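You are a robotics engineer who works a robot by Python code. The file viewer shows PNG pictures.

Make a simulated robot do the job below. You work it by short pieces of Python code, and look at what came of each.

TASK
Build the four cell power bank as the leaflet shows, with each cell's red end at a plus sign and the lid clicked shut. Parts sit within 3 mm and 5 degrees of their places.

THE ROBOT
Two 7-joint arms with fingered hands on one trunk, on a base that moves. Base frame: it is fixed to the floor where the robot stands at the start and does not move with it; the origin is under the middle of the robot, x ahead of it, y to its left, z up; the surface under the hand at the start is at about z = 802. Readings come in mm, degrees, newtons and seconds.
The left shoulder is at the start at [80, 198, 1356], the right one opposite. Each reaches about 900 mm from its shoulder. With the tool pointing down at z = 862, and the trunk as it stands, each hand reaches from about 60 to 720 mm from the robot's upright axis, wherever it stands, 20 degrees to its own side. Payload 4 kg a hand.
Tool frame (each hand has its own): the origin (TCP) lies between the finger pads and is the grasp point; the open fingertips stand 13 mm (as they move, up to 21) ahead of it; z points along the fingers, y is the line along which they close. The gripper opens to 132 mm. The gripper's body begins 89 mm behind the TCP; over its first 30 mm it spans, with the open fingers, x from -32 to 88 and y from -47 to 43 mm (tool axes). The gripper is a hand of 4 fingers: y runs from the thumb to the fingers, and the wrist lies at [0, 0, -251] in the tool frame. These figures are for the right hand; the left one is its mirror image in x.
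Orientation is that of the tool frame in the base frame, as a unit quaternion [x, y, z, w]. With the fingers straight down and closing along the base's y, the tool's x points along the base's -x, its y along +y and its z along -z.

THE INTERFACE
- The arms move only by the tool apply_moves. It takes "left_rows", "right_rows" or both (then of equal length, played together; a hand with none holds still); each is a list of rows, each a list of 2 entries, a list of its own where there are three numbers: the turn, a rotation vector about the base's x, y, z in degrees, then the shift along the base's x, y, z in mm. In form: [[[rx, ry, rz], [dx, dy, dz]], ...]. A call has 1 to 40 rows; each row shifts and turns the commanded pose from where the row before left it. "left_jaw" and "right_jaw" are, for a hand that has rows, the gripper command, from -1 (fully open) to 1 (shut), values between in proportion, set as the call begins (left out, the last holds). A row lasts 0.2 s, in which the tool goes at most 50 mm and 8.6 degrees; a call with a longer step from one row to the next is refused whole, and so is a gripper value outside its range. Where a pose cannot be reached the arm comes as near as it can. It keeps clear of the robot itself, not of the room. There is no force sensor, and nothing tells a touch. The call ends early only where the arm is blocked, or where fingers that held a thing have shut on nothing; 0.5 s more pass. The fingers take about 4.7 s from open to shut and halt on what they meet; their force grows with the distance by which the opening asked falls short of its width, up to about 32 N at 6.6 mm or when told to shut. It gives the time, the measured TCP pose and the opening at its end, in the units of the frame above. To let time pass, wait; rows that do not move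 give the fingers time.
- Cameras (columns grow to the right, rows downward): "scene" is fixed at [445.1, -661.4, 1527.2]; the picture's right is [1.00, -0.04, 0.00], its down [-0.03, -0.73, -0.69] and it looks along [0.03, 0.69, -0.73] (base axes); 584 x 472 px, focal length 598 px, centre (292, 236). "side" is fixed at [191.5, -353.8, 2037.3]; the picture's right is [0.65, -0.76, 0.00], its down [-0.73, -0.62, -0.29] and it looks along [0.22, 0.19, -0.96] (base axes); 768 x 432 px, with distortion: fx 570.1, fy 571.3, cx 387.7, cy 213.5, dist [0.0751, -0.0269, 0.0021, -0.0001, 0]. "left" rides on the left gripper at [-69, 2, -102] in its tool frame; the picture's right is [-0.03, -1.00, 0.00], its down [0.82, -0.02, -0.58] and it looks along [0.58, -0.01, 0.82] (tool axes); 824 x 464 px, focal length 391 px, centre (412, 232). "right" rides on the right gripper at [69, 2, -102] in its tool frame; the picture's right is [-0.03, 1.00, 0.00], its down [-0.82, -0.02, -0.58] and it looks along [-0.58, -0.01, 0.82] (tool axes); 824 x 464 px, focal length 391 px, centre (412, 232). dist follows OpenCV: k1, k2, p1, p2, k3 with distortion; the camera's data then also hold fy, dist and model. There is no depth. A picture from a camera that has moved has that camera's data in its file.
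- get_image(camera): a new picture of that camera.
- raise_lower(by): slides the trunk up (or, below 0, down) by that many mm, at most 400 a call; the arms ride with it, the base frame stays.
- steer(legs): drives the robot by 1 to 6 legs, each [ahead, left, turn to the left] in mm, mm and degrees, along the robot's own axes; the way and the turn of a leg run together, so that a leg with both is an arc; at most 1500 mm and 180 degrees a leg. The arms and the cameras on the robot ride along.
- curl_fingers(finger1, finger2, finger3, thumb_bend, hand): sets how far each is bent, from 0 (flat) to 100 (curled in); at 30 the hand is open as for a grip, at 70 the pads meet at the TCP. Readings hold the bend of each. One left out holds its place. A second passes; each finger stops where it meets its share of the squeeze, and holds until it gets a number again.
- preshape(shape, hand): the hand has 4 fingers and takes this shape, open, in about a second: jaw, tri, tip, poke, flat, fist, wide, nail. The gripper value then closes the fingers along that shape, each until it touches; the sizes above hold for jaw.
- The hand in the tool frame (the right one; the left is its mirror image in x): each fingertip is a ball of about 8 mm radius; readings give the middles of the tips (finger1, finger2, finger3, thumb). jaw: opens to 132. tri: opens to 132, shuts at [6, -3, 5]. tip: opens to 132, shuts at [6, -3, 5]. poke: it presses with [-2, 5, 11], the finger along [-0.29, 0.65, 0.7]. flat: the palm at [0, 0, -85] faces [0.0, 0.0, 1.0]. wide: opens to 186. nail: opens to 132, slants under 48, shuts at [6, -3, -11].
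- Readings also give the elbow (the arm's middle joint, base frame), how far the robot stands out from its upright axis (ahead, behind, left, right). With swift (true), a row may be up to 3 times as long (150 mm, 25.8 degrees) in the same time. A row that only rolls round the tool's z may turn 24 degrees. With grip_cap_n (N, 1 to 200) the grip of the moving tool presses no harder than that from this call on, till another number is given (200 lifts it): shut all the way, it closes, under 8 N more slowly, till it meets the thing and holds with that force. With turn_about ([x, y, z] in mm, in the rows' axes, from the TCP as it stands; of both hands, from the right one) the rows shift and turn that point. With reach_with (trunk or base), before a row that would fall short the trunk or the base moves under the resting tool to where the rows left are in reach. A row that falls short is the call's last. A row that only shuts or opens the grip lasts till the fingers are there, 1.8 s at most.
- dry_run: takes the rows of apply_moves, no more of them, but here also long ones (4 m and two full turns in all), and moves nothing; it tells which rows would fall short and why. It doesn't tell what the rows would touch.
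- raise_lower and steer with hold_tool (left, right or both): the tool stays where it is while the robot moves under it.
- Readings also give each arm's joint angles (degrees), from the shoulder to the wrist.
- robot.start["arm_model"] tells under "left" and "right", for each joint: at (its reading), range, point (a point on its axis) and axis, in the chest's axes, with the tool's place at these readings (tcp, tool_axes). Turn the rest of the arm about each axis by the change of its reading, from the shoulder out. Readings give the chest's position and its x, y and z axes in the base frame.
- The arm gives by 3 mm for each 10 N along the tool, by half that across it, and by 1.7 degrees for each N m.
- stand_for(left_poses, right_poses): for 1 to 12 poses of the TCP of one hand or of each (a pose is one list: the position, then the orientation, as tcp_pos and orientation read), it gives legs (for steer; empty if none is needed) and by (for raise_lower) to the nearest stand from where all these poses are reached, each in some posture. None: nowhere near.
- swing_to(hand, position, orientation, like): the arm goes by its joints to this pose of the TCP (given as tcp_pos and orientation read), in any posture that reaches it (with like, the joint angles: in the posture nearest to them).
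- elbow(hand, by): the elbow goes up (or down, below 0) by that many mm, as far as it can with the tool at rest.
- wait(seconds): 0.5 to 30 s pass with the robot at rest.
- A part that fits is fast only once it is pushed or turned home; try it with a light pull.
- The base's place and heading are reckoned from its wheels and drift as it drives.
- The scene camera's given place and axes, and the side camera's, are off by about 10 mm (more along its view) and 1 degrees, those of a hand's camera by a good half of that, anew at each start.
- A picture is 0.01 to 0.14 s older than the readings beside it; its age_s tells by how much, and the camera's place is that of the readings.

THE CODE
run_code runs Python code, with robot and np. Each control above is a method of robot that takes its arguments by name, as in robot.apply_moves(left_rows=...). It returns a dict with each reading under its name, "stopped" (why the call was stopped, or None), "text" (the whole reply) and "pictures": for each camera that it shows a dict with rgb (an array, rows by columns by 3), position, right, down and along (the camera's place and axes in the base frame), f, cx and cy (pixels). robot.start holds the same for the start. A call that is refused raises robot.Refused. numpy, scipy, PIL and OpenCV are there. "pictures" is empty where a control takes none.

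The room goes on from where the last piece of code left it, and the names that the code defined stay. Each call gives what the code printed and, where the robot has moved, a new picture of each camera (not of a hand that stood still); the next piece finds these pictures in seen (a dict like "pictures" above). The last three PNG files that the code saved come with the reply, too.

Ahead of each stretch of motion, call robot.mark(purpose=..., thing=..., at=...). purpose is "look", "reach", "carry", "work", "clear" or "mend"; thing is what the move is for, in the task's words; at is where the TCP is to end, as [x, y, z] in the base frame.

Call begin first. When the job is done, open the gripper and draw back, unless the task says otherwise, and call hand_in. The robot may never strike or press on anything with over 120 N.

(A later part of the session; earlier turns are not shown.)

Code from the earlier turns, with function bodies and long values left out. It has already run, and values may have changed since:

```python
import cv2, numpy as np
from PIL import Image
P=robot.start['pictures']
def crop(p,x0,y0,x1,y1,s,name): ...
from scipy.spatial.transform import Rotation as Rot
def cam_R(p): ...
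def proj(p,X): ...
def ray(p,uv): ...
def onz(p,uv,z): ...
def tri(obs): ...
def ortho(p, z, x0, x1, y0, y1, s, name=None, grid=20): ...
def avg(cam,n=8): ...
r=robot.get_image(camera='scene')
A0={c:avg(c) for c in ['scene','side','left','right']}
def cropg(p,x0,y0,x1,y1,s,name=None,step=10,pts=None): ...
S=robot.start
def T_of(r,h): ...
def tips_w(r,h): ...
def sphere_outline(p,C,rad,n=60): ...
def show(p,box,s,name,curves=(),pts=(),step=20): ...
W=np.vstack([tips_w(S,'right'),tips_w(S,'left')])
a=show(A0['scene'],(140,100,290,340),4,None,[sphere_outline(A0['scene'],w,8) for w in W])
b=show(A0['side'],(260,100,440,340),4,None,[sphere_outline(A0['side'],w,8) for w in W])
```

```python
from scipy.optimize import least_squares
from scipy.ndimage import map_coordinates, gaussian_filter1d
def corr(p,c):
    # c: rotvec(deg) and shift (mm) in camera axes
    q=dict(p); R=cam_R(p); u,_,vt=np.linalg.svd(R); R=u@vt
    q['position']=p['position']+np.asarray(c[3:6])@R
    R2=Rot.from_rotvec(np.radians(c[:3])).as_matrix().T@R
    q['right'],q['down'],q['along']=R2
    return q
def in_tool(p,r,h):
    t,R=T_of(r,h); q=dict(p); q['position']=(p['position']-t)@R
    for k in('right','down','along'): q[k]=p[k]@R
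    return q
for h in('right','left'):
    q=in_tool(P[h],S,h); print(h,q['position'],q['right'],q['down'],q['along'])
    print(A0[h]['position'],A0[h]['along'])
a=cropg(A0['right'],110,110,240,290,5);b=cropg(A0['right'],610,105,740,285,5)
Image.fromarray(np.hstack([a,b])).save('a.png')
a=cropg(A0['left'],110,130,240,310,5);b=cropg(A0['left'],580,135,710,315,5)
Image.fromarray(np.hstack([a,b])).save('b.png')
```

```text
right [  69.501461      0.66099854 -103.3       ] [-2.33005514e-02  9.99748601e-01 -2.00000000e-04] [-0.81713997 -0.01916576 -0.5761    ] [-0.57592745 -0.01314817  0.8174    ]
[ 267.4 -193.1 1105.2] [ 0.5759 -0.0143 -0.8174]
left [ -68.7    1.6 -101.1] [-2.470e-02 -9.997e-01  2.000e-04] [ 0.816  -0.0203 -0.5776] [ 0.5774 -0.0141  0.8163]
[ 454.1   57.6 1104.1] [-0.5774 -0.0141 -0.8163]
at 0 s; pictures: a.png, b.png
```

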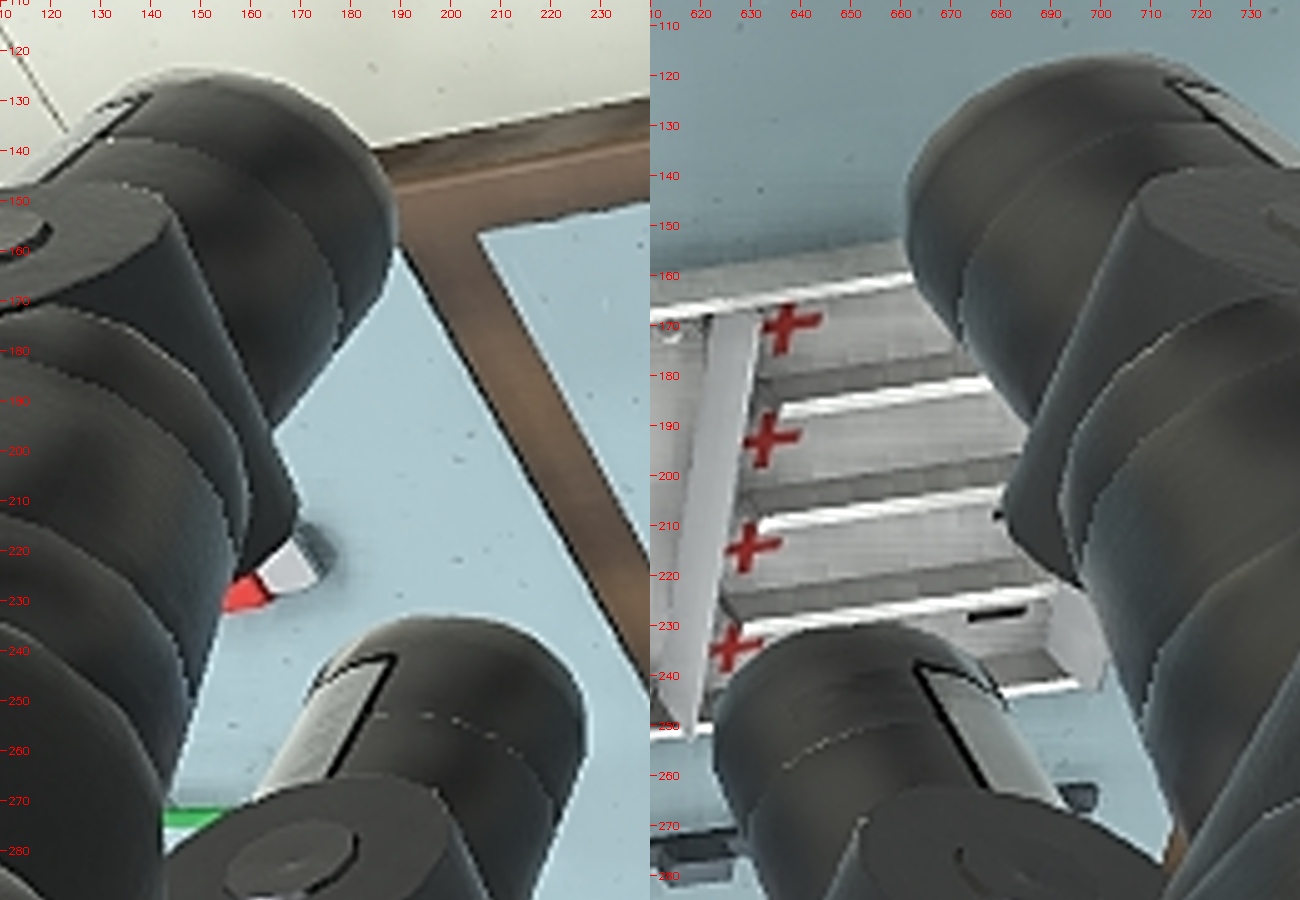

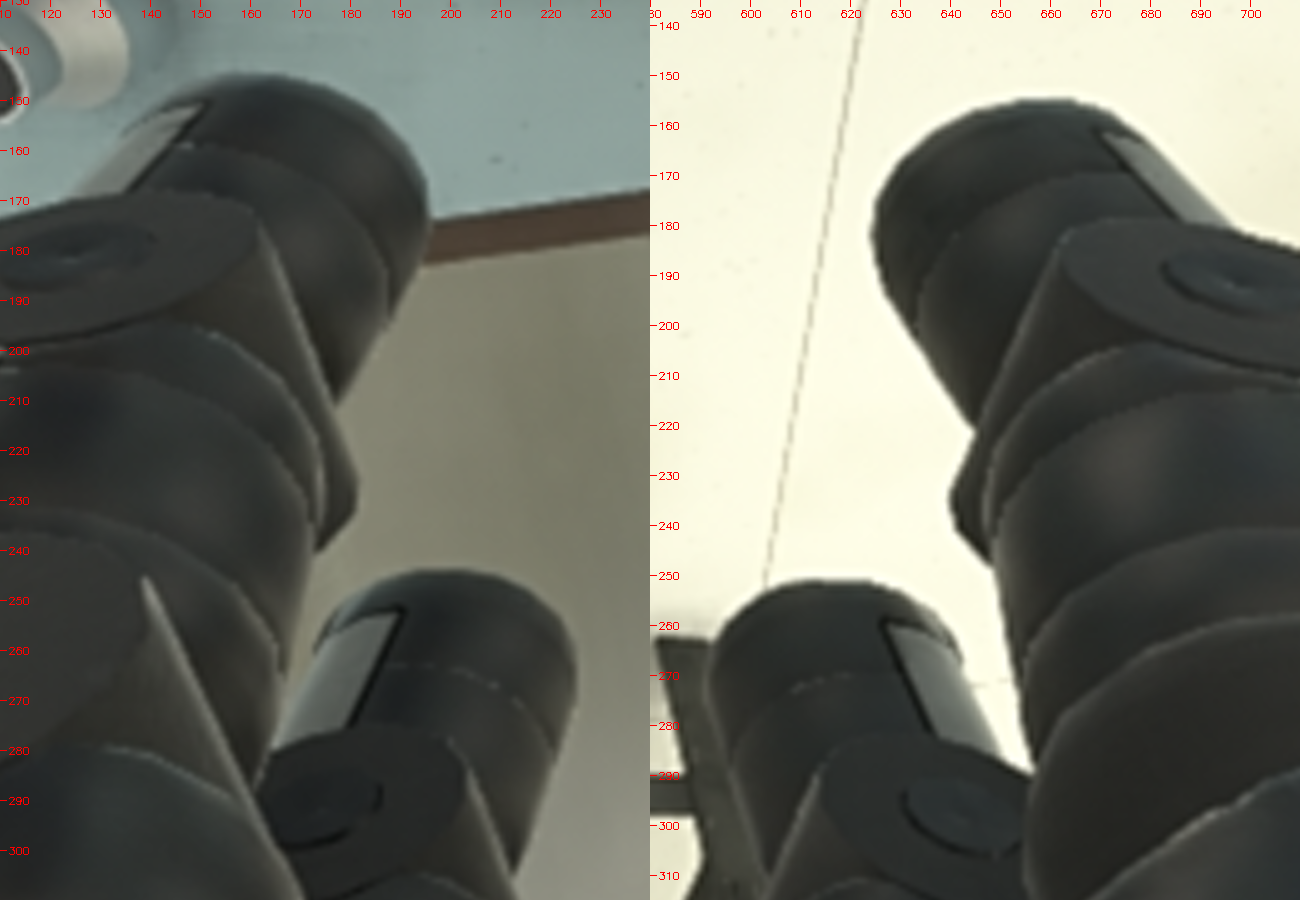

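```python
def nomcam(h):
    if h=='right': return dict(position=np.array([69.,2,-102]),right=np.array([-.025,.9997,0]),down=np.array([-.8165,-.0204,-.577]),along=np.array([-.5768,-.0144,.8168]),f=391.3,cx=412.,cy=232.)
    return dict(position=np.array([-69.,2,-102]),right=np.array([-.025,-.9997,0]),down=np.array([.8165,-.0204,-.577]),along=np.array([.5768,-.0144,.8168]),f=391.3,cx=412.,cy=232.)
def cv_(l,x0,y0,s,u0=0): return [(x0+(u-u0)/s,y0+v/s) for u,v in l]
Y=73.6;Z=5.2
E={'right':[([18,-Y,Z],cv_([(190,70),(250,76),(300,95),(350,125),(385,170),(398,220)],110,110,5)),
 ([-18,-Y,Z],cv_([(380,627),(440,616),(500,622),(550,655),(583,705),(587,740)],110,110,5)),
 ([18,Y,Z],cv_([(1130,53),(1060,58),(1000,85),(950,120),(915,165),(905,200)],610,105,5,650)),
 ([-18,Y,Z],cv_([(880,622),(820,625),(760,655),(720,705),(713,740),(940,640)],610,105,5,650))],
'left':[([-18,Y,Z],cv_([(200,85),(260,73),(320,83),(380,118),(415,160),(429,200)],110,130,5)),
 ([18,Y,Z],cv_([(380,580),(440,568),(500,577),(550,610),(575,655)],110,130,5)),
 ([-18,-Y,Z],cv_([(1100,108),(1050,98),(980,112),(920,148),(880,195),(870,240)],580,135,5,650)),
 ([18,-Y,Z],cv_([(920,602),(870,581),(820,579),(760,597),(720,632),(705,675)],580,135,5,650))]}
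def tipres(h,c,r,E):
    q=corr(nomcam(h),c);o=[]
    for C,l in E:
        v=np.array(C)-q['position']
        for uv in l:
            d=ray(q,uv); o.append(np.linalg.norm(v-d*(v@d))-r)
    return np.array(o)
C0={}
for h in E:
    f=lambda x: np.r_[tipres(h,x[:6],x[6],E[h])/.2,x[:3]/.6,x[3:6]/6,(x[6]-8)/.5]
    s=least_squares(f,np.r_[np.zeros(6),8]); C0[h]=s.x
    print(h,s.x.round(2),np.sqrt(np.diag(np.linalg.inv(s.jac.T@s.jac))).round(2),tipres(h,s.x[:6],s.x[6],E[h]).round(2))
def tiles(items,name,w=24,s=10,cols=6):
    T=[]
    for p,(u,v) in items:
        u=int(round(u));v=int(round(v))
        T.append(cropg(p,u-w//2,v-w//2,u+w//2,v+w//2,s,None,5))
    while len(T)%cols: T.append(np.zeros_like(T[0]))
    Image.fromarray(np.vstack([np.hstack(T[i:i+cols]) for i in range(0,len(T),cols)])).save(name)
cropg(A0['scene'],200,180,540,472,4,'a.png',20)
cropg(A0['side'],280,90,560,330,5,'b.png',20);
```

```text
right [ 0.77 -0.54 -0.71 -2.14  2.99 10.62  8.4 ] [0.23 0.25 0.06 0.69 0.54 0.25 0.18] [ 0.14  0.06 -0.03  0.13  0.04 -0.24 -0.06 -0.2   0.05 -0.03  0.14  0.11
  0.15  0.21 -0.01  0.05  0.05 -0.14 -0.15 -0.05 -0.07  0.08  0.05 -0.22]
left [ 0.6   0.15  0.19  0.22 -2.98 -0.08  8.45] [0.24 0.26 0.05 0.75 0.62 0.23 0.17] [-0.22  0.04  0.14  0.09  0.04 -0.09  0.08 -0.1  -0.06 -0.02 -0.02  0.05
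  0.15 -0.04 -0.1   0.09 -0.05  0.08 -0.02 -0.16 -0.05  0.15  0.08]
at 0 s; pictures: a.png, b.png
```

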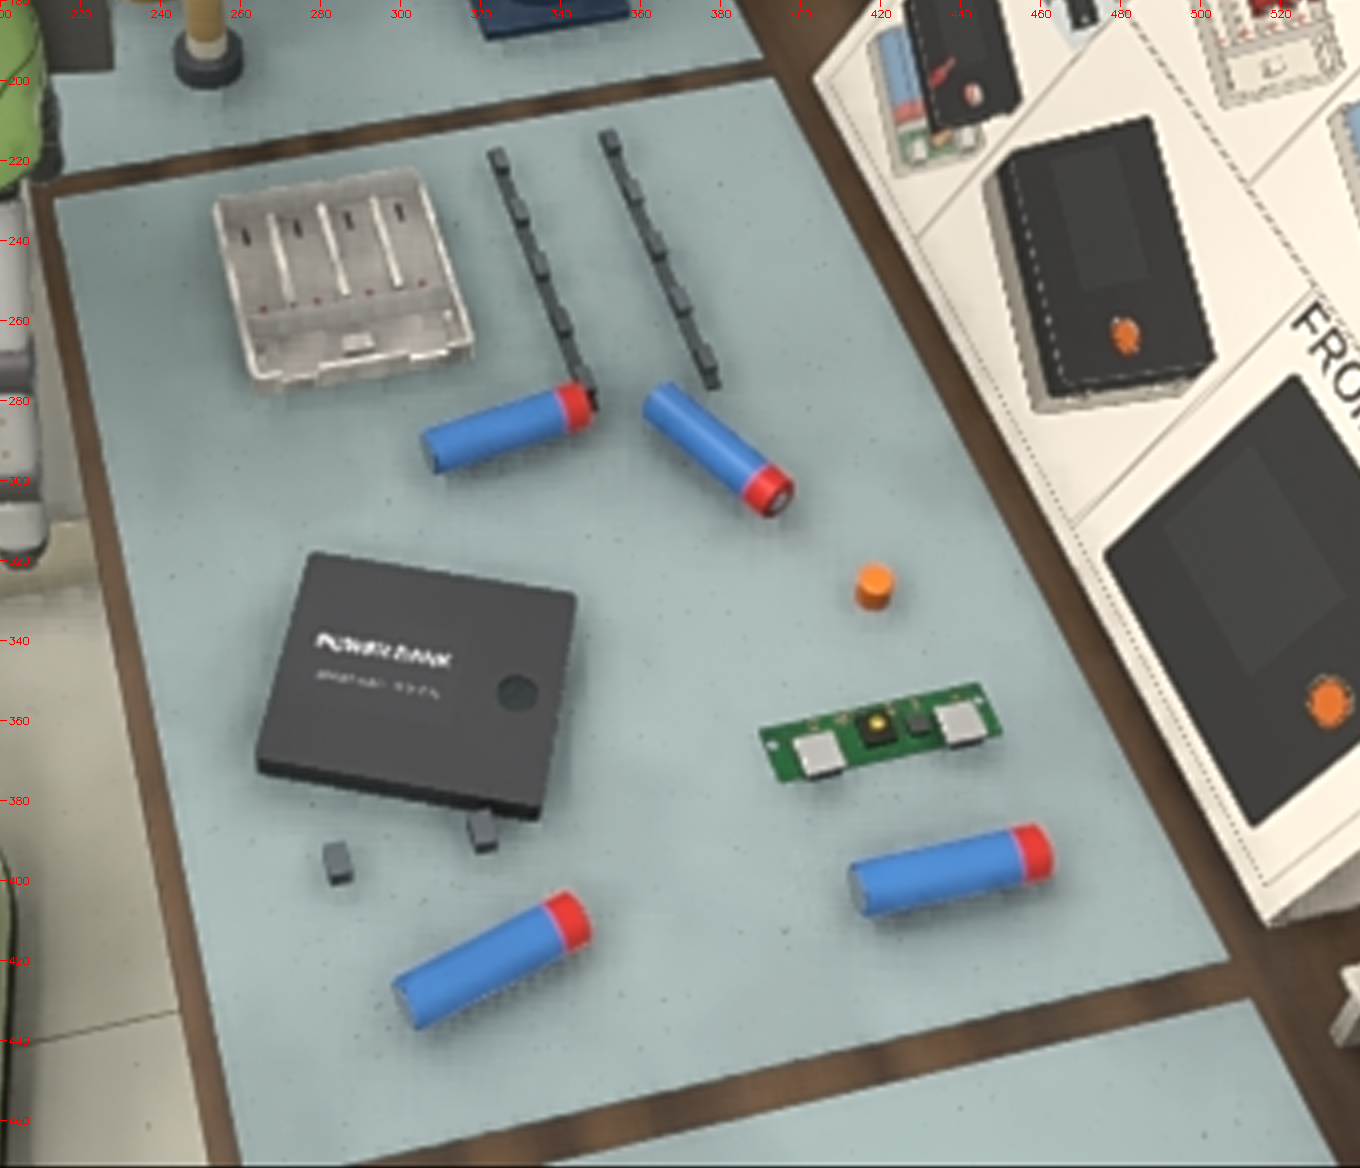

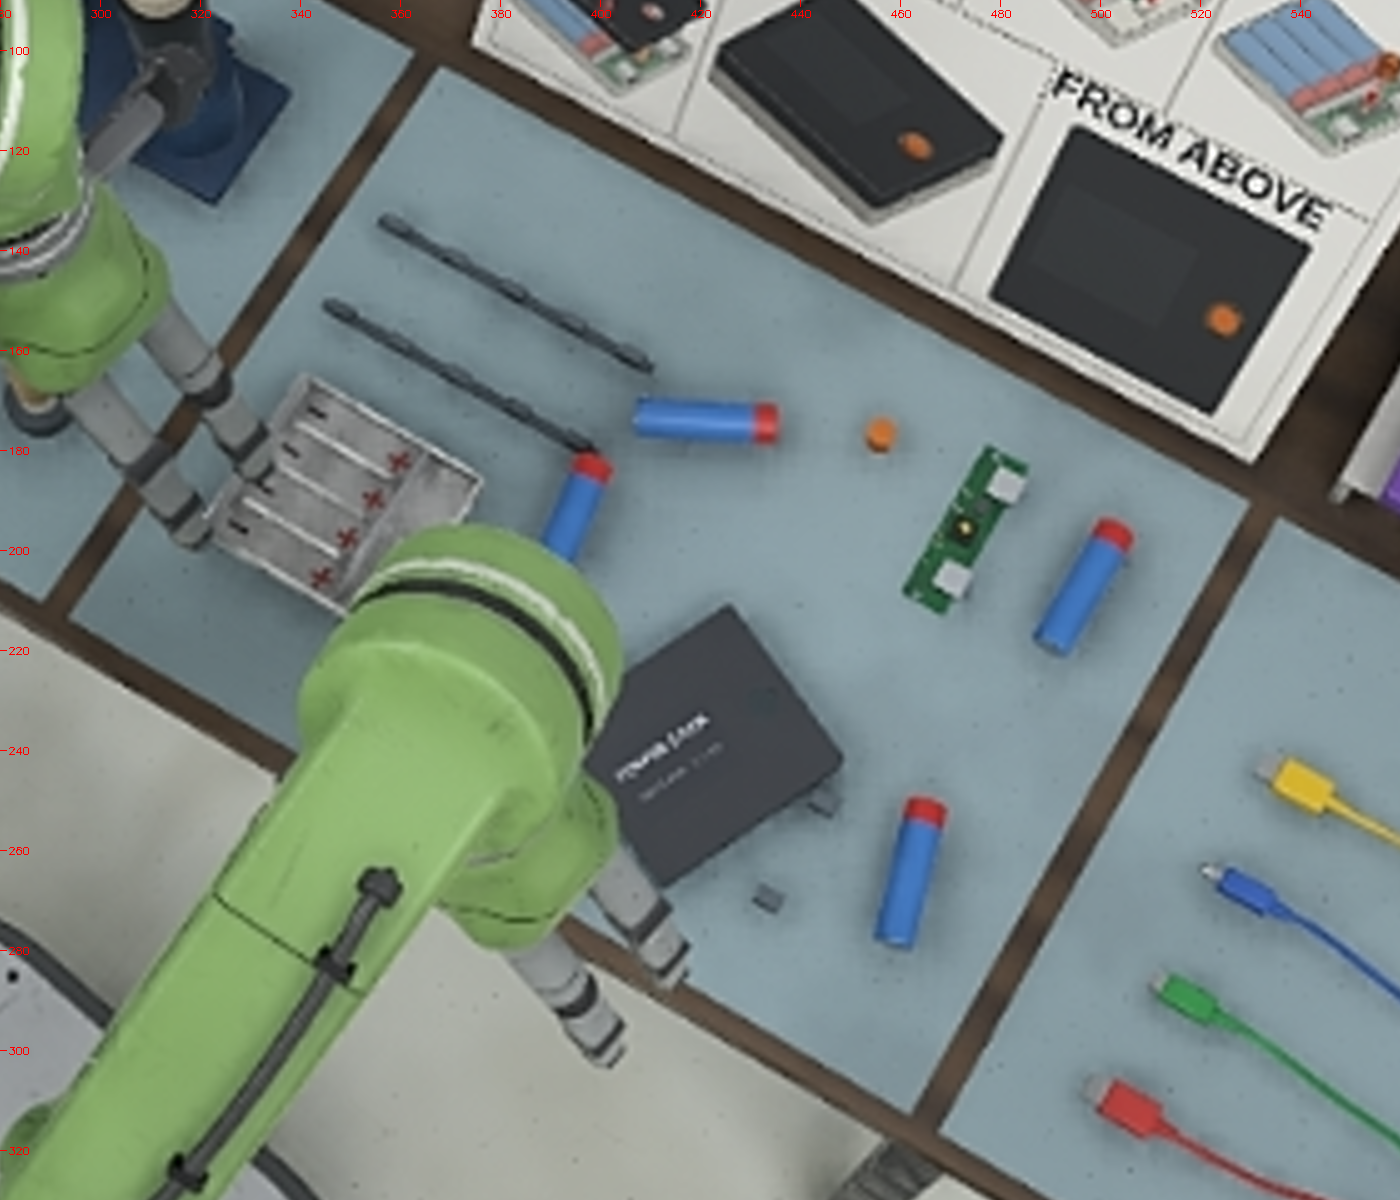

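```python
sc=lambda u,v:(200+u/4,180+v/4); sd=lambda u,v:(280+u/5,90+v/5); s12=lambda u,v:(240+u/12,210+v/12); h2=lambda u,v:(u/2,v/2); r3=lambda u,v:(250+u/3-.33,140+v/3-.33)
PIC={'sc0':('scene',A0['scene']),'sd0':('side',A0['side']),'r0':('right',A0['right']),'l0':('left',A0['left'])}
OBS={
'M1':{'sc0':sc(54,200),'sd0':sd(68,617),'r0':h2(1573,100),'l0':h2(813,288)},
'M2':{'sc0':sc(773,77),'sd0':sd(440,67)},
'M3':{'sc0':sc(1229,959),'sd0':sd(1251,502),'r0':h2(654,774)},
'M4':{'sd0':sd(913,1114),'r0':(205.4,156.4)},
'MN3':{'sc0':sc(1250,998),'sd0':sd(1278,517),'r0':h2(633,776)},
'MN1':{'sd0':sd(43,602),'r0':h2(1617,92),'l0':h2(779,293)},
'MN2':{'sc0':sc(762,58),'sd0':sd(414,51)},
'P1':{'r0':(637,169.7),'sd0':sd(321,577),'l0':(410+758/7,173/7)},
'P2':{'r0':(633,192.5),'sd0':sd(347,538)},
'P3':{'r0':(629.5,214),'sd0':sd(373,499)},
'P4':{'r0':(626,234.3),'sd0':sd(399,461)},
'm1':{'sc0':s12(258,350),'l0':(410+290/7,240/7),'sd0':sd(238,526)},
'm4':{'sc0':s12(717,276),'r0':(570+875/8,140+703/8),'sd0':sd(317,411)},
'sw':{'sc0':sc(877,722),'sd0':sd(964,528),'r0':r3(433,607)},
'bt':{'sc0':sc(876,579),'sd0':sd(881,433),'r0':r3(586,630)},
'hole':{'sc0':sc(517,692),'r0':r3(469,354),'sd0':sd(765,699)},
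'bh1':{'sc0':sc(771,745),'r0':r3(423,522)},
'bh2':{'sc0':sc(979,701),'r0':r3(466,655)},
}
TIPOBS=[('sc0',[336.9-18,-193.9-73.6,1001.9-5.2],(140+122/4,100+860/4)),('sc0',[336.9+18,-193.9-73.6,1001.9-5.2],(140+257/4,100+855/4)),
('sc0',[385.4+18,56-73.6,1003-5.2],(140+427/4,100+268/4)),
('sd0',[336.9-18,-193.9-73.6,1001.9-5.2],sd(604,1044)),('sd0',[336.9+18,-193.9-73.6,1001.9-5.2],sd(668,967)),('sd0',[385.4-18,56-73.6,1003-5.2],sd(191,528))]
CAMS=['scene','side','right','left']
CC={c:np.zeros(6) for c in CAMS}; CC['right']=C0['right'][:6];CC['left']=C0['left'][:6]
def bundle(verbose=True):
    names=list(OBS); hp=[k for k,(c,p) in PIC.items() if c in('right','left')]
    X0=[tri([(corr(PIC[k][1],CC[PIC[k][0]]),uv) for k,uv in OBS[n].items()])[0] for n in names]
    x0=np.r_[np.concatenate([CC[c] for c in CAMS]),802,8.4,np.zeros(6*len(hp)),np.ravel(X0)]
    def unpack(x):
        cc={c:x[6*i:6*i+6] for i,c in enumerate(CAMS)}
        e={k:x[26+6*i:32+6*i] for i,k in enumerate(hp)}
        cams={k:corr(p,cc[c]+e.get(k,0)) for k,(c,p) in PIC.items()}
        return cc,e,cams,x[26+6*len(hp):].reshape(-1,3)
    def f(x):
        cc,e,cams,X=unpack(x);o=[]
        for c in CAMS: o+= [cc[c][:3]/(1 if c in('scene','side') else .6),cc[c][3:]/(np.array([10,10,20]) if c in('scene','side') else np.array([6,6,10]))]
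        for k in hp: o+=[e[k][:3]/.08,e[k][3:]/.5]
        for h in E: o.append(tipres(h,cc[h],x[25],E[h])/.3)
        for n,Xi in zip(names,X):
            for k,uv in OBS[n].items(): o.append((proj(cams[k],Xi)-uv)/.5)
            if n[0]=='M': o.append([(Xi[2]-x[24])/.1])
        for k,Xi,uv in TIPOBS: o.append((proj(cams[k],Xi)-uv)/1.5)
        o.append([(x[24]-802)/5])
        return np.concatenate(o)
    s=least_squares(f,x0,loss='soft_l1',f_scale=2)
    cc,e,cams,X=unpack(s.x); sg=np.sqrt(np.diag(np.linalg.inv(s.jac.T@s.jac)))
    for i,c in enumerate(CAMS): print(c,cc[c].round(2),sg[6*i:6*i+6].round(2))
    print('table',s.x[24].round(2),sg[24].round(2),'r',s.x[25].round(2)); print({k:v.round(2) for k,v in e.items()})
    if verbose:
        for n,Xi in zip(names,X): print(n,Xi.round(1),{k:(proj(cams[k],Xi)-uv).round(1).tolist() for k,uv in OBS[n].items()})
        print([(proj(cams[k],Xi)-uv).round(1) for k,Xi,uv in TIPOBS])
    return cc,cams,dict(zip(names,X)),s.x[24]
CC,K,XP,ZT=bundle()
```

```text
scene [ 0.71 -0.16  1.51 -5.03  5.56 -7.76] [0.22 0.21 0.18 3.37 3.34 4.28]
side [-0.43 -0.1   0.18 -5.01 -2.69 -8.25] [0.31 0.31 0.16 6.69 6.76 4.8 ]
right [ 0.34 -0.59 -0.71 -2.    2.02 10.73] [0.19 0.2  0.07 0.56 0.47 0.33]
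left [ 0.27  0.07  0.17  0.44 -3.77 -0.04] [0.26 0.32 0.07 0.92 0.66 0.31]
table 799.32 1.51 r 8.49
{'r0': array([-0.03,  0.  , -0.  ,  0.1 ,  0.19,  0.18]), 'l0': array([-0.03, -0.01, -0.  , -0.04,  0.19, -0.05])}
M1 [332.3  58.3 799.3] {'sc0': [0.1, 0.1], 'sd0': [-0.0, 0.1], 'r0': [-0.1, 0.1], 'l0': [-0.2, 0.2]}
M2 [652.1 110.9 799.3] {'sc0': [-0.1, 0.1], 'sd0': [0.1, -0.2]}
M3 [ 725.4 -319.   799.3] {'sc0': [0.1, -0.0], 'sd0': [-0.1, -0.0], 'r0': [-0.1, -0.1]}
M4 [ 405.3 -373.2  799.3] {'sd0': [-0.2, 0.1], 'r0': [-0.0, 0.1]}
MN3 [ 727.7 -332.8  799.3] {'sc0': [-0.1, 0.1], 'sd0': [0.1, -0.1], 'r0': [0.1, -0.0]}
MN1 [330.   72.  799.3] {'sd0': [-0.1, 0.1], 'r0': [-0.0, 0.1], 'l0': [0.0, 0.0]}
MN2 [649.8 125.  799.3] {'sc0': [-0.0, -0.4], 'sd0': [0.2, 0.2]}
P1 [421.2 -17.3 800.9] {'r0': [0.1, -0.2], 'sd0': [0.1, -0.0], 'l0': [0.1, -0.1]}
P2 [443.  -13.9 800.4] {'r0': [0.0, -0.0], 'sd0': [0.1, -0.0]}
P3 [464.9 -10.4 800.2] {'r0': [0.0, -0.0], 'sd0': [0.1, 0.0]}
P4 [486.5  -7.6 800.9] {'r0': [0.0, -0.0], 'sd0': [0.1, 0.0]}
m1 [414.2  28.2 801.5] {'sc0': [0.1, 0.0], 'l0': [0.0, 0.0], 'sd0': [-0.1, 0.0]}
m4 [479.5  37.8 801.4] {'sc0': [0.1, -0.1], 'r0': [-0.0, 0.0], 'sd0': [-0.2, 0.2]}
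sw [ 628.1 -227.5  807.1] {'sc0': [0.0, -0.2], 'sd0': [0.1, -0.1], 'r0': [-0.1, -0.1]}
bt [ 639.2 -169.8  809.2] {'sc0': [-0.2, 0.2], 'sd0': [0.0, -0.3], 'r0': [0.0, 0.1]}
hole [ 504.2 -209.8  811.3] {'sc0': [-0.0, 0.3], 'r0': [0.2, 0.2], 'sd0': [-0.2, 0.3]}
bh1 [ 591.4 -229.6  799.1] {'sc0': [-0.1, 0.1], 'r0': [0.1, 0.1]}
bh2 [ 668.  -216.5  798.5] {'sc0': [0.0, -0.0], 'r0': [-0.0, -0.0]}
[array([0.8, 0.1]), array([-0.3, -0.6]), array([-0.2, -0.9]), array([ 0.2, -0.7]), array([-0.1, -0.2]), array([ 0.1, -0.6])]
at 0 s; pictures: none, as the robot has not moved
```

```python
r8=lambda u,v:(570+u/8,140+v/8); l7=lambda u,v:(410+u/7,v/7)
O=np.array([450.35,10.3,ZT]); th=np.radians(8.5)
Rc=Rot.from_euler('z',th).as_matrix()
def T(name,**o):
    X,res=tri([(K[k],uv) for k,uv in o.items()]); print(name,X.round(1),'case',((X-O)@Rc).round(1),[r.tolist() for r in res]); return X
T('rib1 top + end',r0=r8(532,378),l0=l7(817,50),sc0=s12(393,540))
T('rib1 top - end',l0=l7(254,134),sc0=s12(328,283))
T('rib3 top + end',r0=r8(468,725),sc0=s12(716,497))
T('corner near +',r0=r8(185,247),l0=l7(1185,247),sc0=s12(288,766))
T('corner far +',r0=r8(120,915),sc0=s12(932,660),sd0=sd(481,483))
T('corner near -',l0=l7(200,385),sc0=s12(165,247))
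T('pin1',r0=r8(357,260),l0=l7(1000,217))
T('pin2',r0=r8(280,860),sc0=s12(862,577))
T('ridge near',r0=r8(492,222),l0=l7(912,272))
T('ridge far',r0=r8(388,905),sc0=s12(862,495))
T('post',r0=r8(262,563),sc0=s12(592,665))
T('notch corner',r0=r8(175,332),l0=l7(1198,132),sc0=s12(365,757))
T('lid a',r0=r3(698,160),sc0=sc(311,551))
T('lid b',r0=r3(600,415),sc0=sc(578,594),sd0=sd(729,602))
T('lid c',r0=r3(328,364),sc0=sc(541,806),sd0=sd(845,760))
T('lid d',r0=r3(385,86),sc0=sc(256,757))
T('lid d bottom',r0=r3(391,66),sc0=sc(258,772))
# leaflet rectified
src=np.float32([[370+205/6,0/6],[370+1378/6,433/6],[370+965/6,1100/6],[370+27/6,598/6]])
H=cv2.getPerspectiveTransform(src,np.float32([[0,120],[1500,0],[1500,1060],[0,1060]]))
Image.fromarray(cv2.warpPerspective(A0['side']['rgb'],H,(1500,1060),flags=cv2.INTER_LANCZOS4)).save('a.png')
cropg(A0['right'],360,300,470,370,12,'b.png')
cropg(A0['scene'],380,310,460,385,14,'c.png');
```

```text
rib1 top + end [432.2 -18.5 811. ] case [-22.2 -25.8  11.7] [[0.7, 0.1], [0.1, 0.6], [0.3, 0.2]]
rib1 top - end [424.4  33.1 809.2] case [-22.3  26.4   9.8] [[0.0, -0.1], [-0.0, -0.0]]
rib3 top + end [475.9 -12.5 810.2] case [ 21.9 -26.3  10.8] [[-0.1, -0.1], [0.0, -0.1]]
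corner near + [416.9 -57.2 810.9] case [-43.1 -61.8  11.5] [[0.8, -0.1], [0.4, 0.1], [0.2, 0.2]]
corner far + [501.4 -45.4 811.2] case [ 42.2 -62.6  11.9] [[-0.4, -0.1], [-0.7, 0.2], [0.1, -0.5]]
corner near - [402.5  37.2 813.8] case [-43.3  33.7  14.4] [[-0.1, 0.9], [0.3, 0.1]]
pin1 [419.2 -39.3 809.3] case [-38.2 -44.4   9.9] [[0.3, -0.3], [0.4, -0.4]]
pin2 [494.6 -28.2 809.9] case [ 38.  -44.6  10.6] [[-0.2, -0.1], [0.0, -0.1]]
ridge near [414.  -30.  813.4] case [-41.9 -34.5  14. ] [[-0.7, 0.6], [-0.7, 0.9]]
ridge far [495.4 -19.1 816.9] case [ 40.2 -35.7  17.6] [[-0.6, -0.4], [0.1, -0.4]]
post [457.5 -37.8 805.7] case [ -0.  -48.7   6.4] [[0.1, 0.1], [-0.0, 0.1]]
notch corner [426.7 -55.9 810.4] case [-33.1 -62.   11.1] [[0.5, -0.0], [0.3, -0.2], [-0.0, 0.2]]
lid a [ 434.8 -144.8  813.1] case [ -38.3 -151.1   13.8] [[-0.0, -0.0], [0.0, -0.0]]
lid b [ 530.5 -168.4  809.7] case [  52.9 -188.6   10.4] [[-0.2, -0.2], [-0.1, -0.1], [0.1, -0.1]]
lid c [ 507.2 -254.5  811. ] case [  17.1 -270.3   11.7] [[-0.0, -0.4], [-0.4, -0.1], [0.3, -0.3]]
lid d [ 412.1 -229.6  811.9] case [ -73.3 -231.6   12.6] [[0.1, 0.2], [-0.1, 0.1]]
lid d bottom [ 411.9 -228.7  800.4] case [ -73.3 -230.7    1. ] [[0.4, 0.5], [-0.3, 0.3]]
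at 0 s; pictures: a.png, b.png, c.png
```

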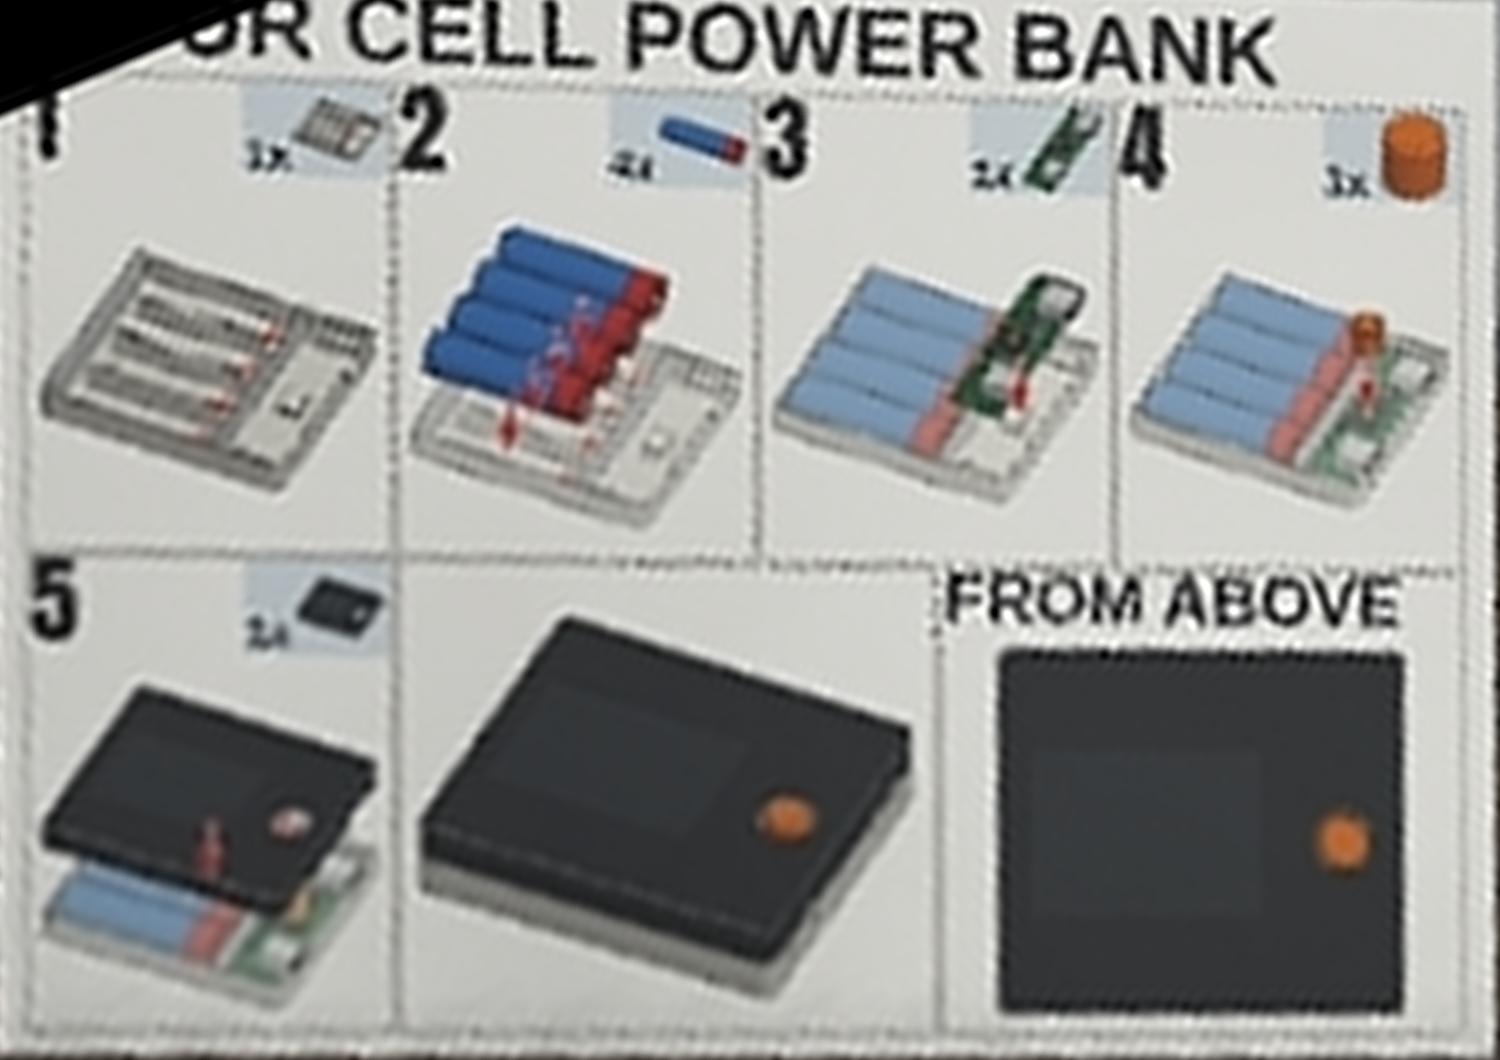

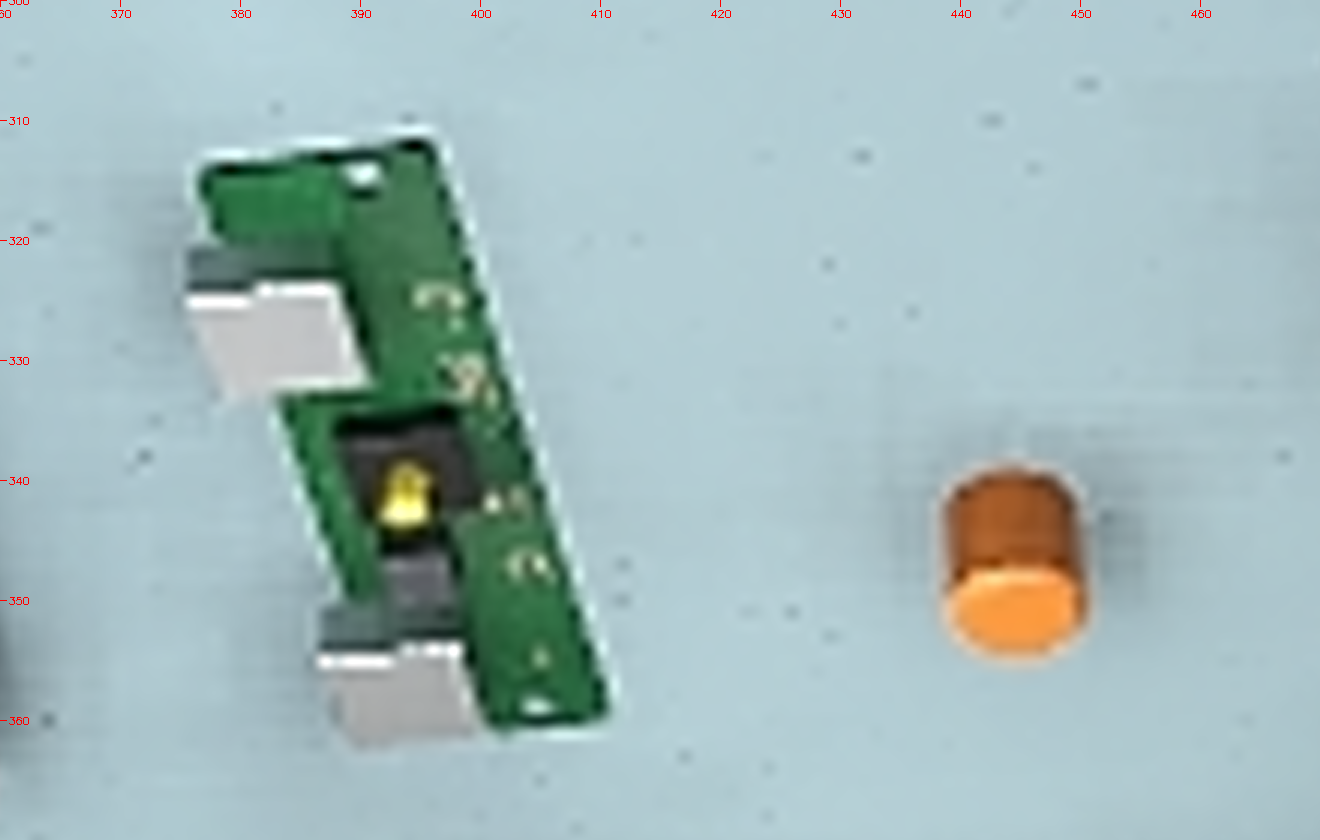

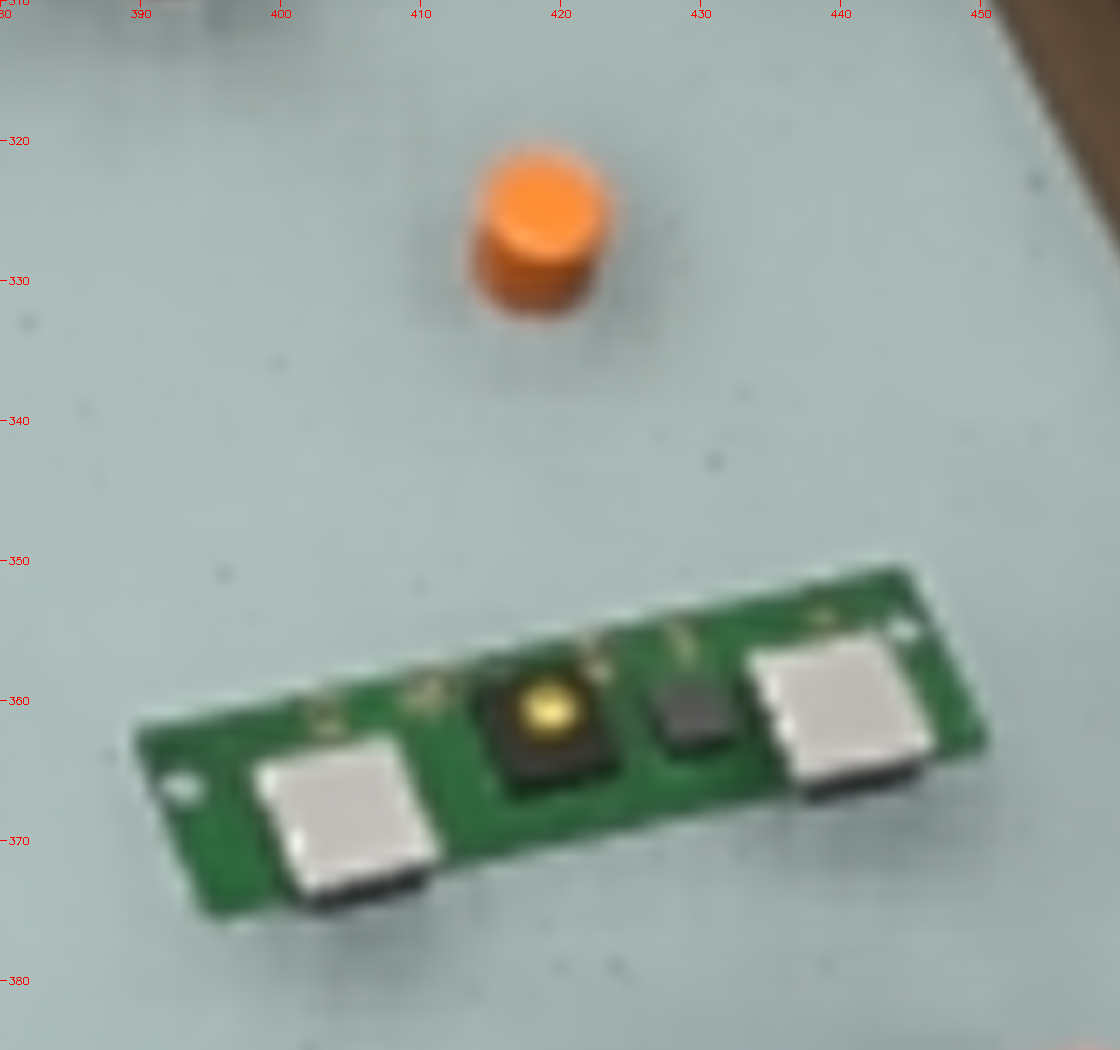

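```python
def cyl_pts(C,yaw,L,r,pitch=0,n=48):
    a=np.array([np.cos(np.radians(yaw))*np.cos(np.radians(pitch)),np.sin(np.radians(yaw))*np.cos(np.radians(pitch)),np.sin(np.radians(pitch))])
    b=np.cross([0,0,1.],a);b/=np.linalg.norm(b);c=np.cross(a,b)
    t=np.linspace(0,2*np.pi,n,endpoint=False);ring=r*(np.outer(np.cos(t),b)+np.outer(np.sin(t),c))
    return np.vstack([C+a*L/2+ring,C-a*L/2+ring])
def hull(p,X): return cv2.convexHull(proj(p,X).astype(np.float32)).reshape(-1,2)
def sdist(H,pts): return np.array([cv2.pointPolygonTest(H.reshape(-1,1,2),(float(u),float(v)),True) for u,v in pts])
def cell_contour(p,C,w=45,s=4):
    uv=proj(p,C); D=np.linalg.norm(C-p['position']); R=int(w*p['f']/D*1.3)
    x0,y0=int(uv[0]-R),int(uv[1]-R)
    c=cropg(p,x0,y0,x0+2*R,y0+2*R,s,None,0).astype(float)+1
    blue=(c[...,2]-c[...,0])/c[...,2]>0.42; red=(c[...,0]-c[...,1])/c[...,0]>0.25
    m=cv2.morphologyEx(((blue&(c[...,2]>60))|(red&(c[...,0]>60))).astype(np.uint8),cv2.MORPH_CLOSE,np.ones((9,9)))
    n,lab=cv2.connectedComponents(m); k=lab[R*s,R*s]
    cs,_=cv2.findContours((lab==k).astype(np.uint8),cv2.RETR_EXTERNAL,cv2.CHAIN_APPROX_NONE)
    return cs[0].reshape(-1,2)[::6]/s+[x0,y0]
CELL={}
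ims=[]
for n,uv,yaw,ks in(('A',(326.5,286.5),15,['sc0','r0']),('B',(379,292),-55,['sc0','r0','sd0']),('C',(438,397),10,['sc0','r0','sd0']),('D',(323,420),30,['sc0','r0','sd0'])):
    C=onz(K['sc0'],uv,ZT+9); ct={k:cell_contour(K[k],C) for k in ks}
    f=lambda x:np.concatenate([sdist(hull(K[k],cyl_pts(x[:3],x[3],x[4],x[5])),ct[k]) for k in ks])
    s=least_squares(f,np.r_[C,yaw,65,9.2],loss='soft_l1',f_scale=.4,diff_step=None,x_scale=1,jac=lambda x:np.array([(f(x+d)-f(x-d))/.1 for d in np.eye(6)*.05]).T)
    CELL[n]=s.x; print(n,s.x.round(1),np.abs(s.fun).mean().round(2))
Q0=Rot.from_quat([0,1,0,0])
def ori(yaw): return Rot.from_euler('z',yaw,degrees=True)*Q0
def pose(p,yaw): return list(map(float,p))+list(map(float,ori(yaw).as_quat()))
ps=[pose([*CELL[n][:2],818],CELL[n][3]+90) for n in CELL]+[pose([450,10,825],8.5),pose([630,-228,812],100),pose([639,-170,812],100),pose([457,-38,820],98.5),pose([470,-200,812],165),pose([470,-200,812],-15),pose([452,-4,820],-81.5)]
print(robot.stand_for(right_poses=ps)['text'])
t=np.array(S['right_tcp_pos'])
for n in CELL:
    print(n,robot.dry_run(right_rows=[[[0,0,CELL[n][3]+90],list(np.r_[CELL[n][:2],818]-t)]])['text'])
print(robot.dry_run(left_rows=[[[0,0,130],[-60,110,-100]]])['text'])
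```

```text
A [512.9 -88.6 808.6  18.1  64.4   8.6] 0.65
B [ 591.4 -105.7  809.5  -53.4   62.3    8.7] 0.25
C [ 641.6 -285.9  808.3    9.3   61.9    8.5] 0.43
D [ 487.3 -307.4  809.3   25.    61.7    8.7] 0.36
legs: [[150.0, 0.0, 0.0]]
by: 0.0
A every row is in reach
right fingertips at the last pose, as now bent (base frame): [[447.0, -129.0, 814.0], [436.0, -94.0, 814.0], [577.0, -48.0, 814.0], [588.0, -83.0, 814.0]]
B every row is in reach
right fingertips at the last pose, as now bent (base frame): [[532.0, -57.0, 814.0], [561.0, -35.0, 814.0], [649.0, -154.0, 814.0], [620.0, -176.0, 814.0]]
C every row is in reach
right fingertips at the last pose, as now bent (base frame): [[570.0, -316.0, 814.0], [565.0, -280.0, 814.0], [711.0, -256.0, 814.0], [716.0, -292.0, 814.0]]
D right hand would fall short: row 1 (row 1: the arm would meet the robot's body; short by 168.0 mm and 74.0 degrees; another posture of the arm reaches the last pose; with reach_with the robot looks for a place from which the rows are in reach)
right fingertips at the last pose, as now bent (base frame): [[427.0, -355.0, 814.0], [411.0, -322.0, 814.0], [546.0, -260.0, 814.0], [561.0, -292.0, 814.0]]
every row is in reach
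left fingertips at the last pose, as now bent (base frame): [[255.0, 132.0, 898.0], [278.0, 105.0, 898.0], [392.0, 200.0, 898.0], [369.0, 228.0, 898.0]]
at 0 s; pictures: scene, side
```

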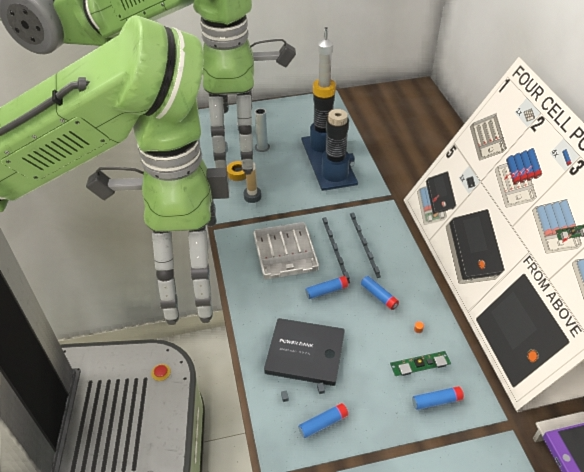

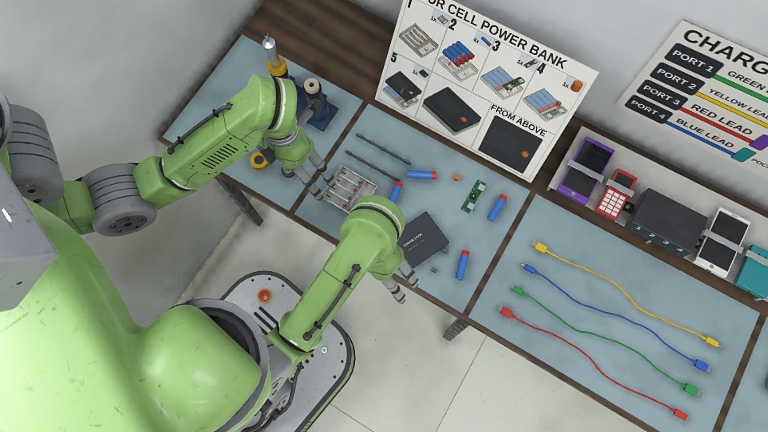

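```python
for p_ in ps: print(np.round(p_,2),robot.stand_for(right_poses=[p_])['text'].replace('\n',' '))
def dry(seq,h='right',t0=None,y0=0):
    t=np.array(S[h+'_tcp_pos']) if t0 is None else np.array(t0); rows=[]
    for p_,y in seq:
        rows.append([[0,0,float(y-y0)],list(map(float,np.array(p_)-t))]);t=np.array(p_);y0=y
    print(robot.dry_run(**{h+'_rows':rows})['text'])
cs=([450,10,860],8.5);cd=([420,5,820],8.5)
dry([([513,-88,860],108),([513,-88,818],108),cs,cd,cs,([487,-307,860],115),([487,-307,818],115),cs,([642,-286,860],99),([642,-286,818],99),cs])
dry([([591,-105,860],37),([591,-105,818],37),cs,([630,-228,860],100),([630,-228,810],100),([457,-38,860],98.5),([457,-38,820],98.5),([639,-170,860],100),([639,-170,810],100)])
dry([cs,([457,-38,860],98.5),([470,-200,860],165),([470,-200,812],165),([452,-4,860],98.5),([452,-4,820],98.5)])
```

```text
[ 5.1286e+02 -8.8630e+01  8.1800e+02 -8.1000e-01  5.9000e-01  0.0000e+00
  0.0000e+00] legs: [] by: -100.0
[ 5.9140e+02 -1.0568e+02  8.1800e+02 -3.1000e-01  9.5000e-01  0.0000e+00
  0.0000e+00] legs: [[75.0, 0.0, 0.0]] by: -100.0
[ 6.4162e+02 -2.8587e+02  8.1800e+02 -7.6000e-01  6.5000e-01  0.0000e+00
  0.0000e+00] legs: [[150.0, 0.0, 0.0]] by: 0.0
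[ 4.8733e+02 -3.0735e+02  8.1800e+02 -8.4000e-01  5.4000e-01  0.0000e+00
  0.0000e+00] legs: [] by: 0.0
[ 4.50e+02  1.00e+01  8.25e+02 -7.00e-02  1.00e+00  0.00e+00  0.00e+00] legs: [] by: -100.0
[ 6.30e+02 -2.28e+02  8.12e+02 -7.70e-01  6.40e-01  0.00e+00  0.00e+00] legs: [[75.0, 0.0, 0.0]] by: -100.0
[ 6.39e+02 -1.70e+02  8.12e+02 -7.70e-01  6.40e-01  0.00e+00  0.00e+00] legs: [[150.0, 0.0, 0.0]] by: 0.0
[ 4.57e+02 -3.80e+01  8.20e+02 -7.60e-01  6.50e-01  0.00e+00  0.00e+00] legs: [] by: 0.0
[ 4.70e+02 -2.00e+02  8.12e+02 -9.90e-01  1.30e-01  0.00e+00  0.00e+00] legs: [] by: 0.0
[ 4.70e+02 -2.00e+02  8.12e+02  1.30e-01  9.90e-01  0.00e+00  0.00e+00] legs: [] by: 0.0
[ 4.52e+02 -4.00e+00  8.20e+02  6.50e-01  7.60e-01  0.00e+00  0.00e+00] legs: [] by: -100.0
right hand would fall short: row 3, 4, 5, 8, 11 (row 3: the arm would meet the other arm; short by 21.0 mm and 16.0 degrees; the last pose is in reach with the trunk moved by -100.0 mm; with reach_with the robot looks for a place from which the rows are in reach)
right fingertips at the last pose, as now bent (base frame): [[420.0, 81.0, 856.0], [456.0, 86.0, 856.0], [478.0, -60.0, 856.0], [442.0, -66.0, 856.0]]
right hand would fall short: row 3 (row 3: the arm would meet the other arm; short by 24.0 mm and 4.0 degrees; another posture of the arm reaches the last pose; with reach_with the robot looks for a place from which the rows are in reach)
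right fingertips at the last pose, as now bent (base frame): [[568.0, -200.0, 806.0], [562.0, -165.0, 806.0], [708.0, -139.0, 806.0], [714.0, -175.0, 806.0]]
right hand would fall short: row 1, 2, 5, 6 (row 1: the arm would meet the other arm; short by 46.0 mm and 1.0 degrees; the last pose is in reach with the trunk moved by -100.0 mm; with reach_with the robot looks for a place from which the rows are in reach)
right fingertips at the last pose, as now bent (base frame): [[380.0, -33.0, 816.0], [375.0, 3.0, 816.0], [521.0, 25.0, 816.0], [527.0, -11.0, 816.0]]
at 0 s; pictures: scene, side
```

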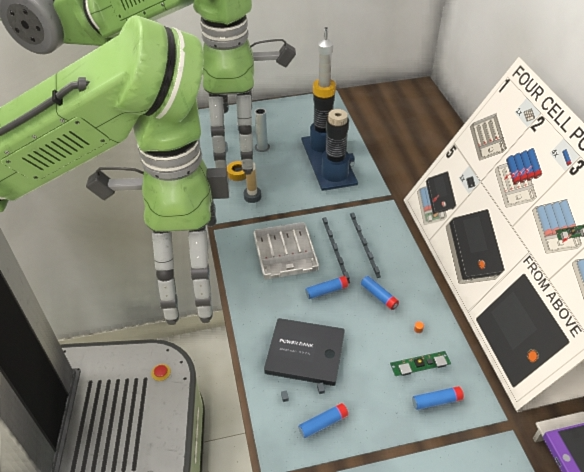

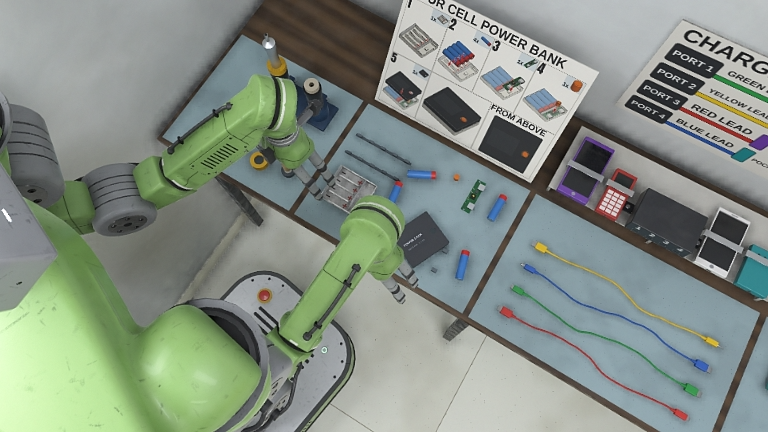

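```python
T('cartridge top',l0=h2(527,160),sc0=(250,163))
for nm,b,t_ in(('tube',(262,147),(260,111)),('cart',(252,198),(250,163)),('stand1',(338,172),(338,116)),('stand2',(321,148),(326,28))):
    B=onz(K['sc0'],b,ZT); zs=np.arange(800,1100); uv=proj(K['sc0'],np.c_[np.tile(B[:2],(300,1)),zs]); i=np.argmin(np.linalg.norm(uv-t_,axis=1)); print(nm,B.round(),zs[i])
print(onz(K['l0'],h2(240,260),ZT),onz(K['l0'],h2(415,180),ZT+8))
T('rail1 end block',r0=r3(912,437),sc0=sc(582,378))
T('rail2 end block',r0=r3(906,544),sc0=sc(706,358))
print(onz(K['sc0'],sc(592,408),ZT),onz(K['sc0'],sc(712,388),ZT),onz(K['r0'],r3(870,536),ZT+2))
print(robot.dry_run(left_rows=[[[0,0,125],[-55,130,0]]])['text'])
cropg(A0['right'],470,220,600,350,9,'a.png');
```

```text
cartridge top [400.8 136.5 879. ] case [-30.3 132.2  79.7] [[0.1, -0.7], [-0.2, -0.1]]
tube [421. 283. 799.] 884
cart [399. 135. 799.] 880
stand1 [562. 195. 799.] 925
stand2 [537. 270. 799.] 1050
[339.23886007 286.76030026 799.32211146] [374.29549968 204.49376612 807.32211146]
rail1 end block [544.8 -63.9 805.9] case [ 82.5 -87.4   6.6] [[0.2, 0.2], [-0.0, 0.1]]
rail2 end block [595.2 -57.3 806.6] case [133.2 -88.3   7.3] [[-0.2, -0.1], [0.0, -0.1]]
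[547.9812217  -73.70340896 799.32211146] [596.55984586 -67.06912787 799.32211146] [596.93932818 -68.23884977 801.32211146]
every row is in reach
left fingertips at the last pose, as now bent (base frame): [[258.0, 159.0, 998.0], [278.0, 129.0, 998.0], [400.0, 214.0, 998.0], [379.0, 243.0, 998.0]]
at 0 s; pictures: scene, side, a.png
```

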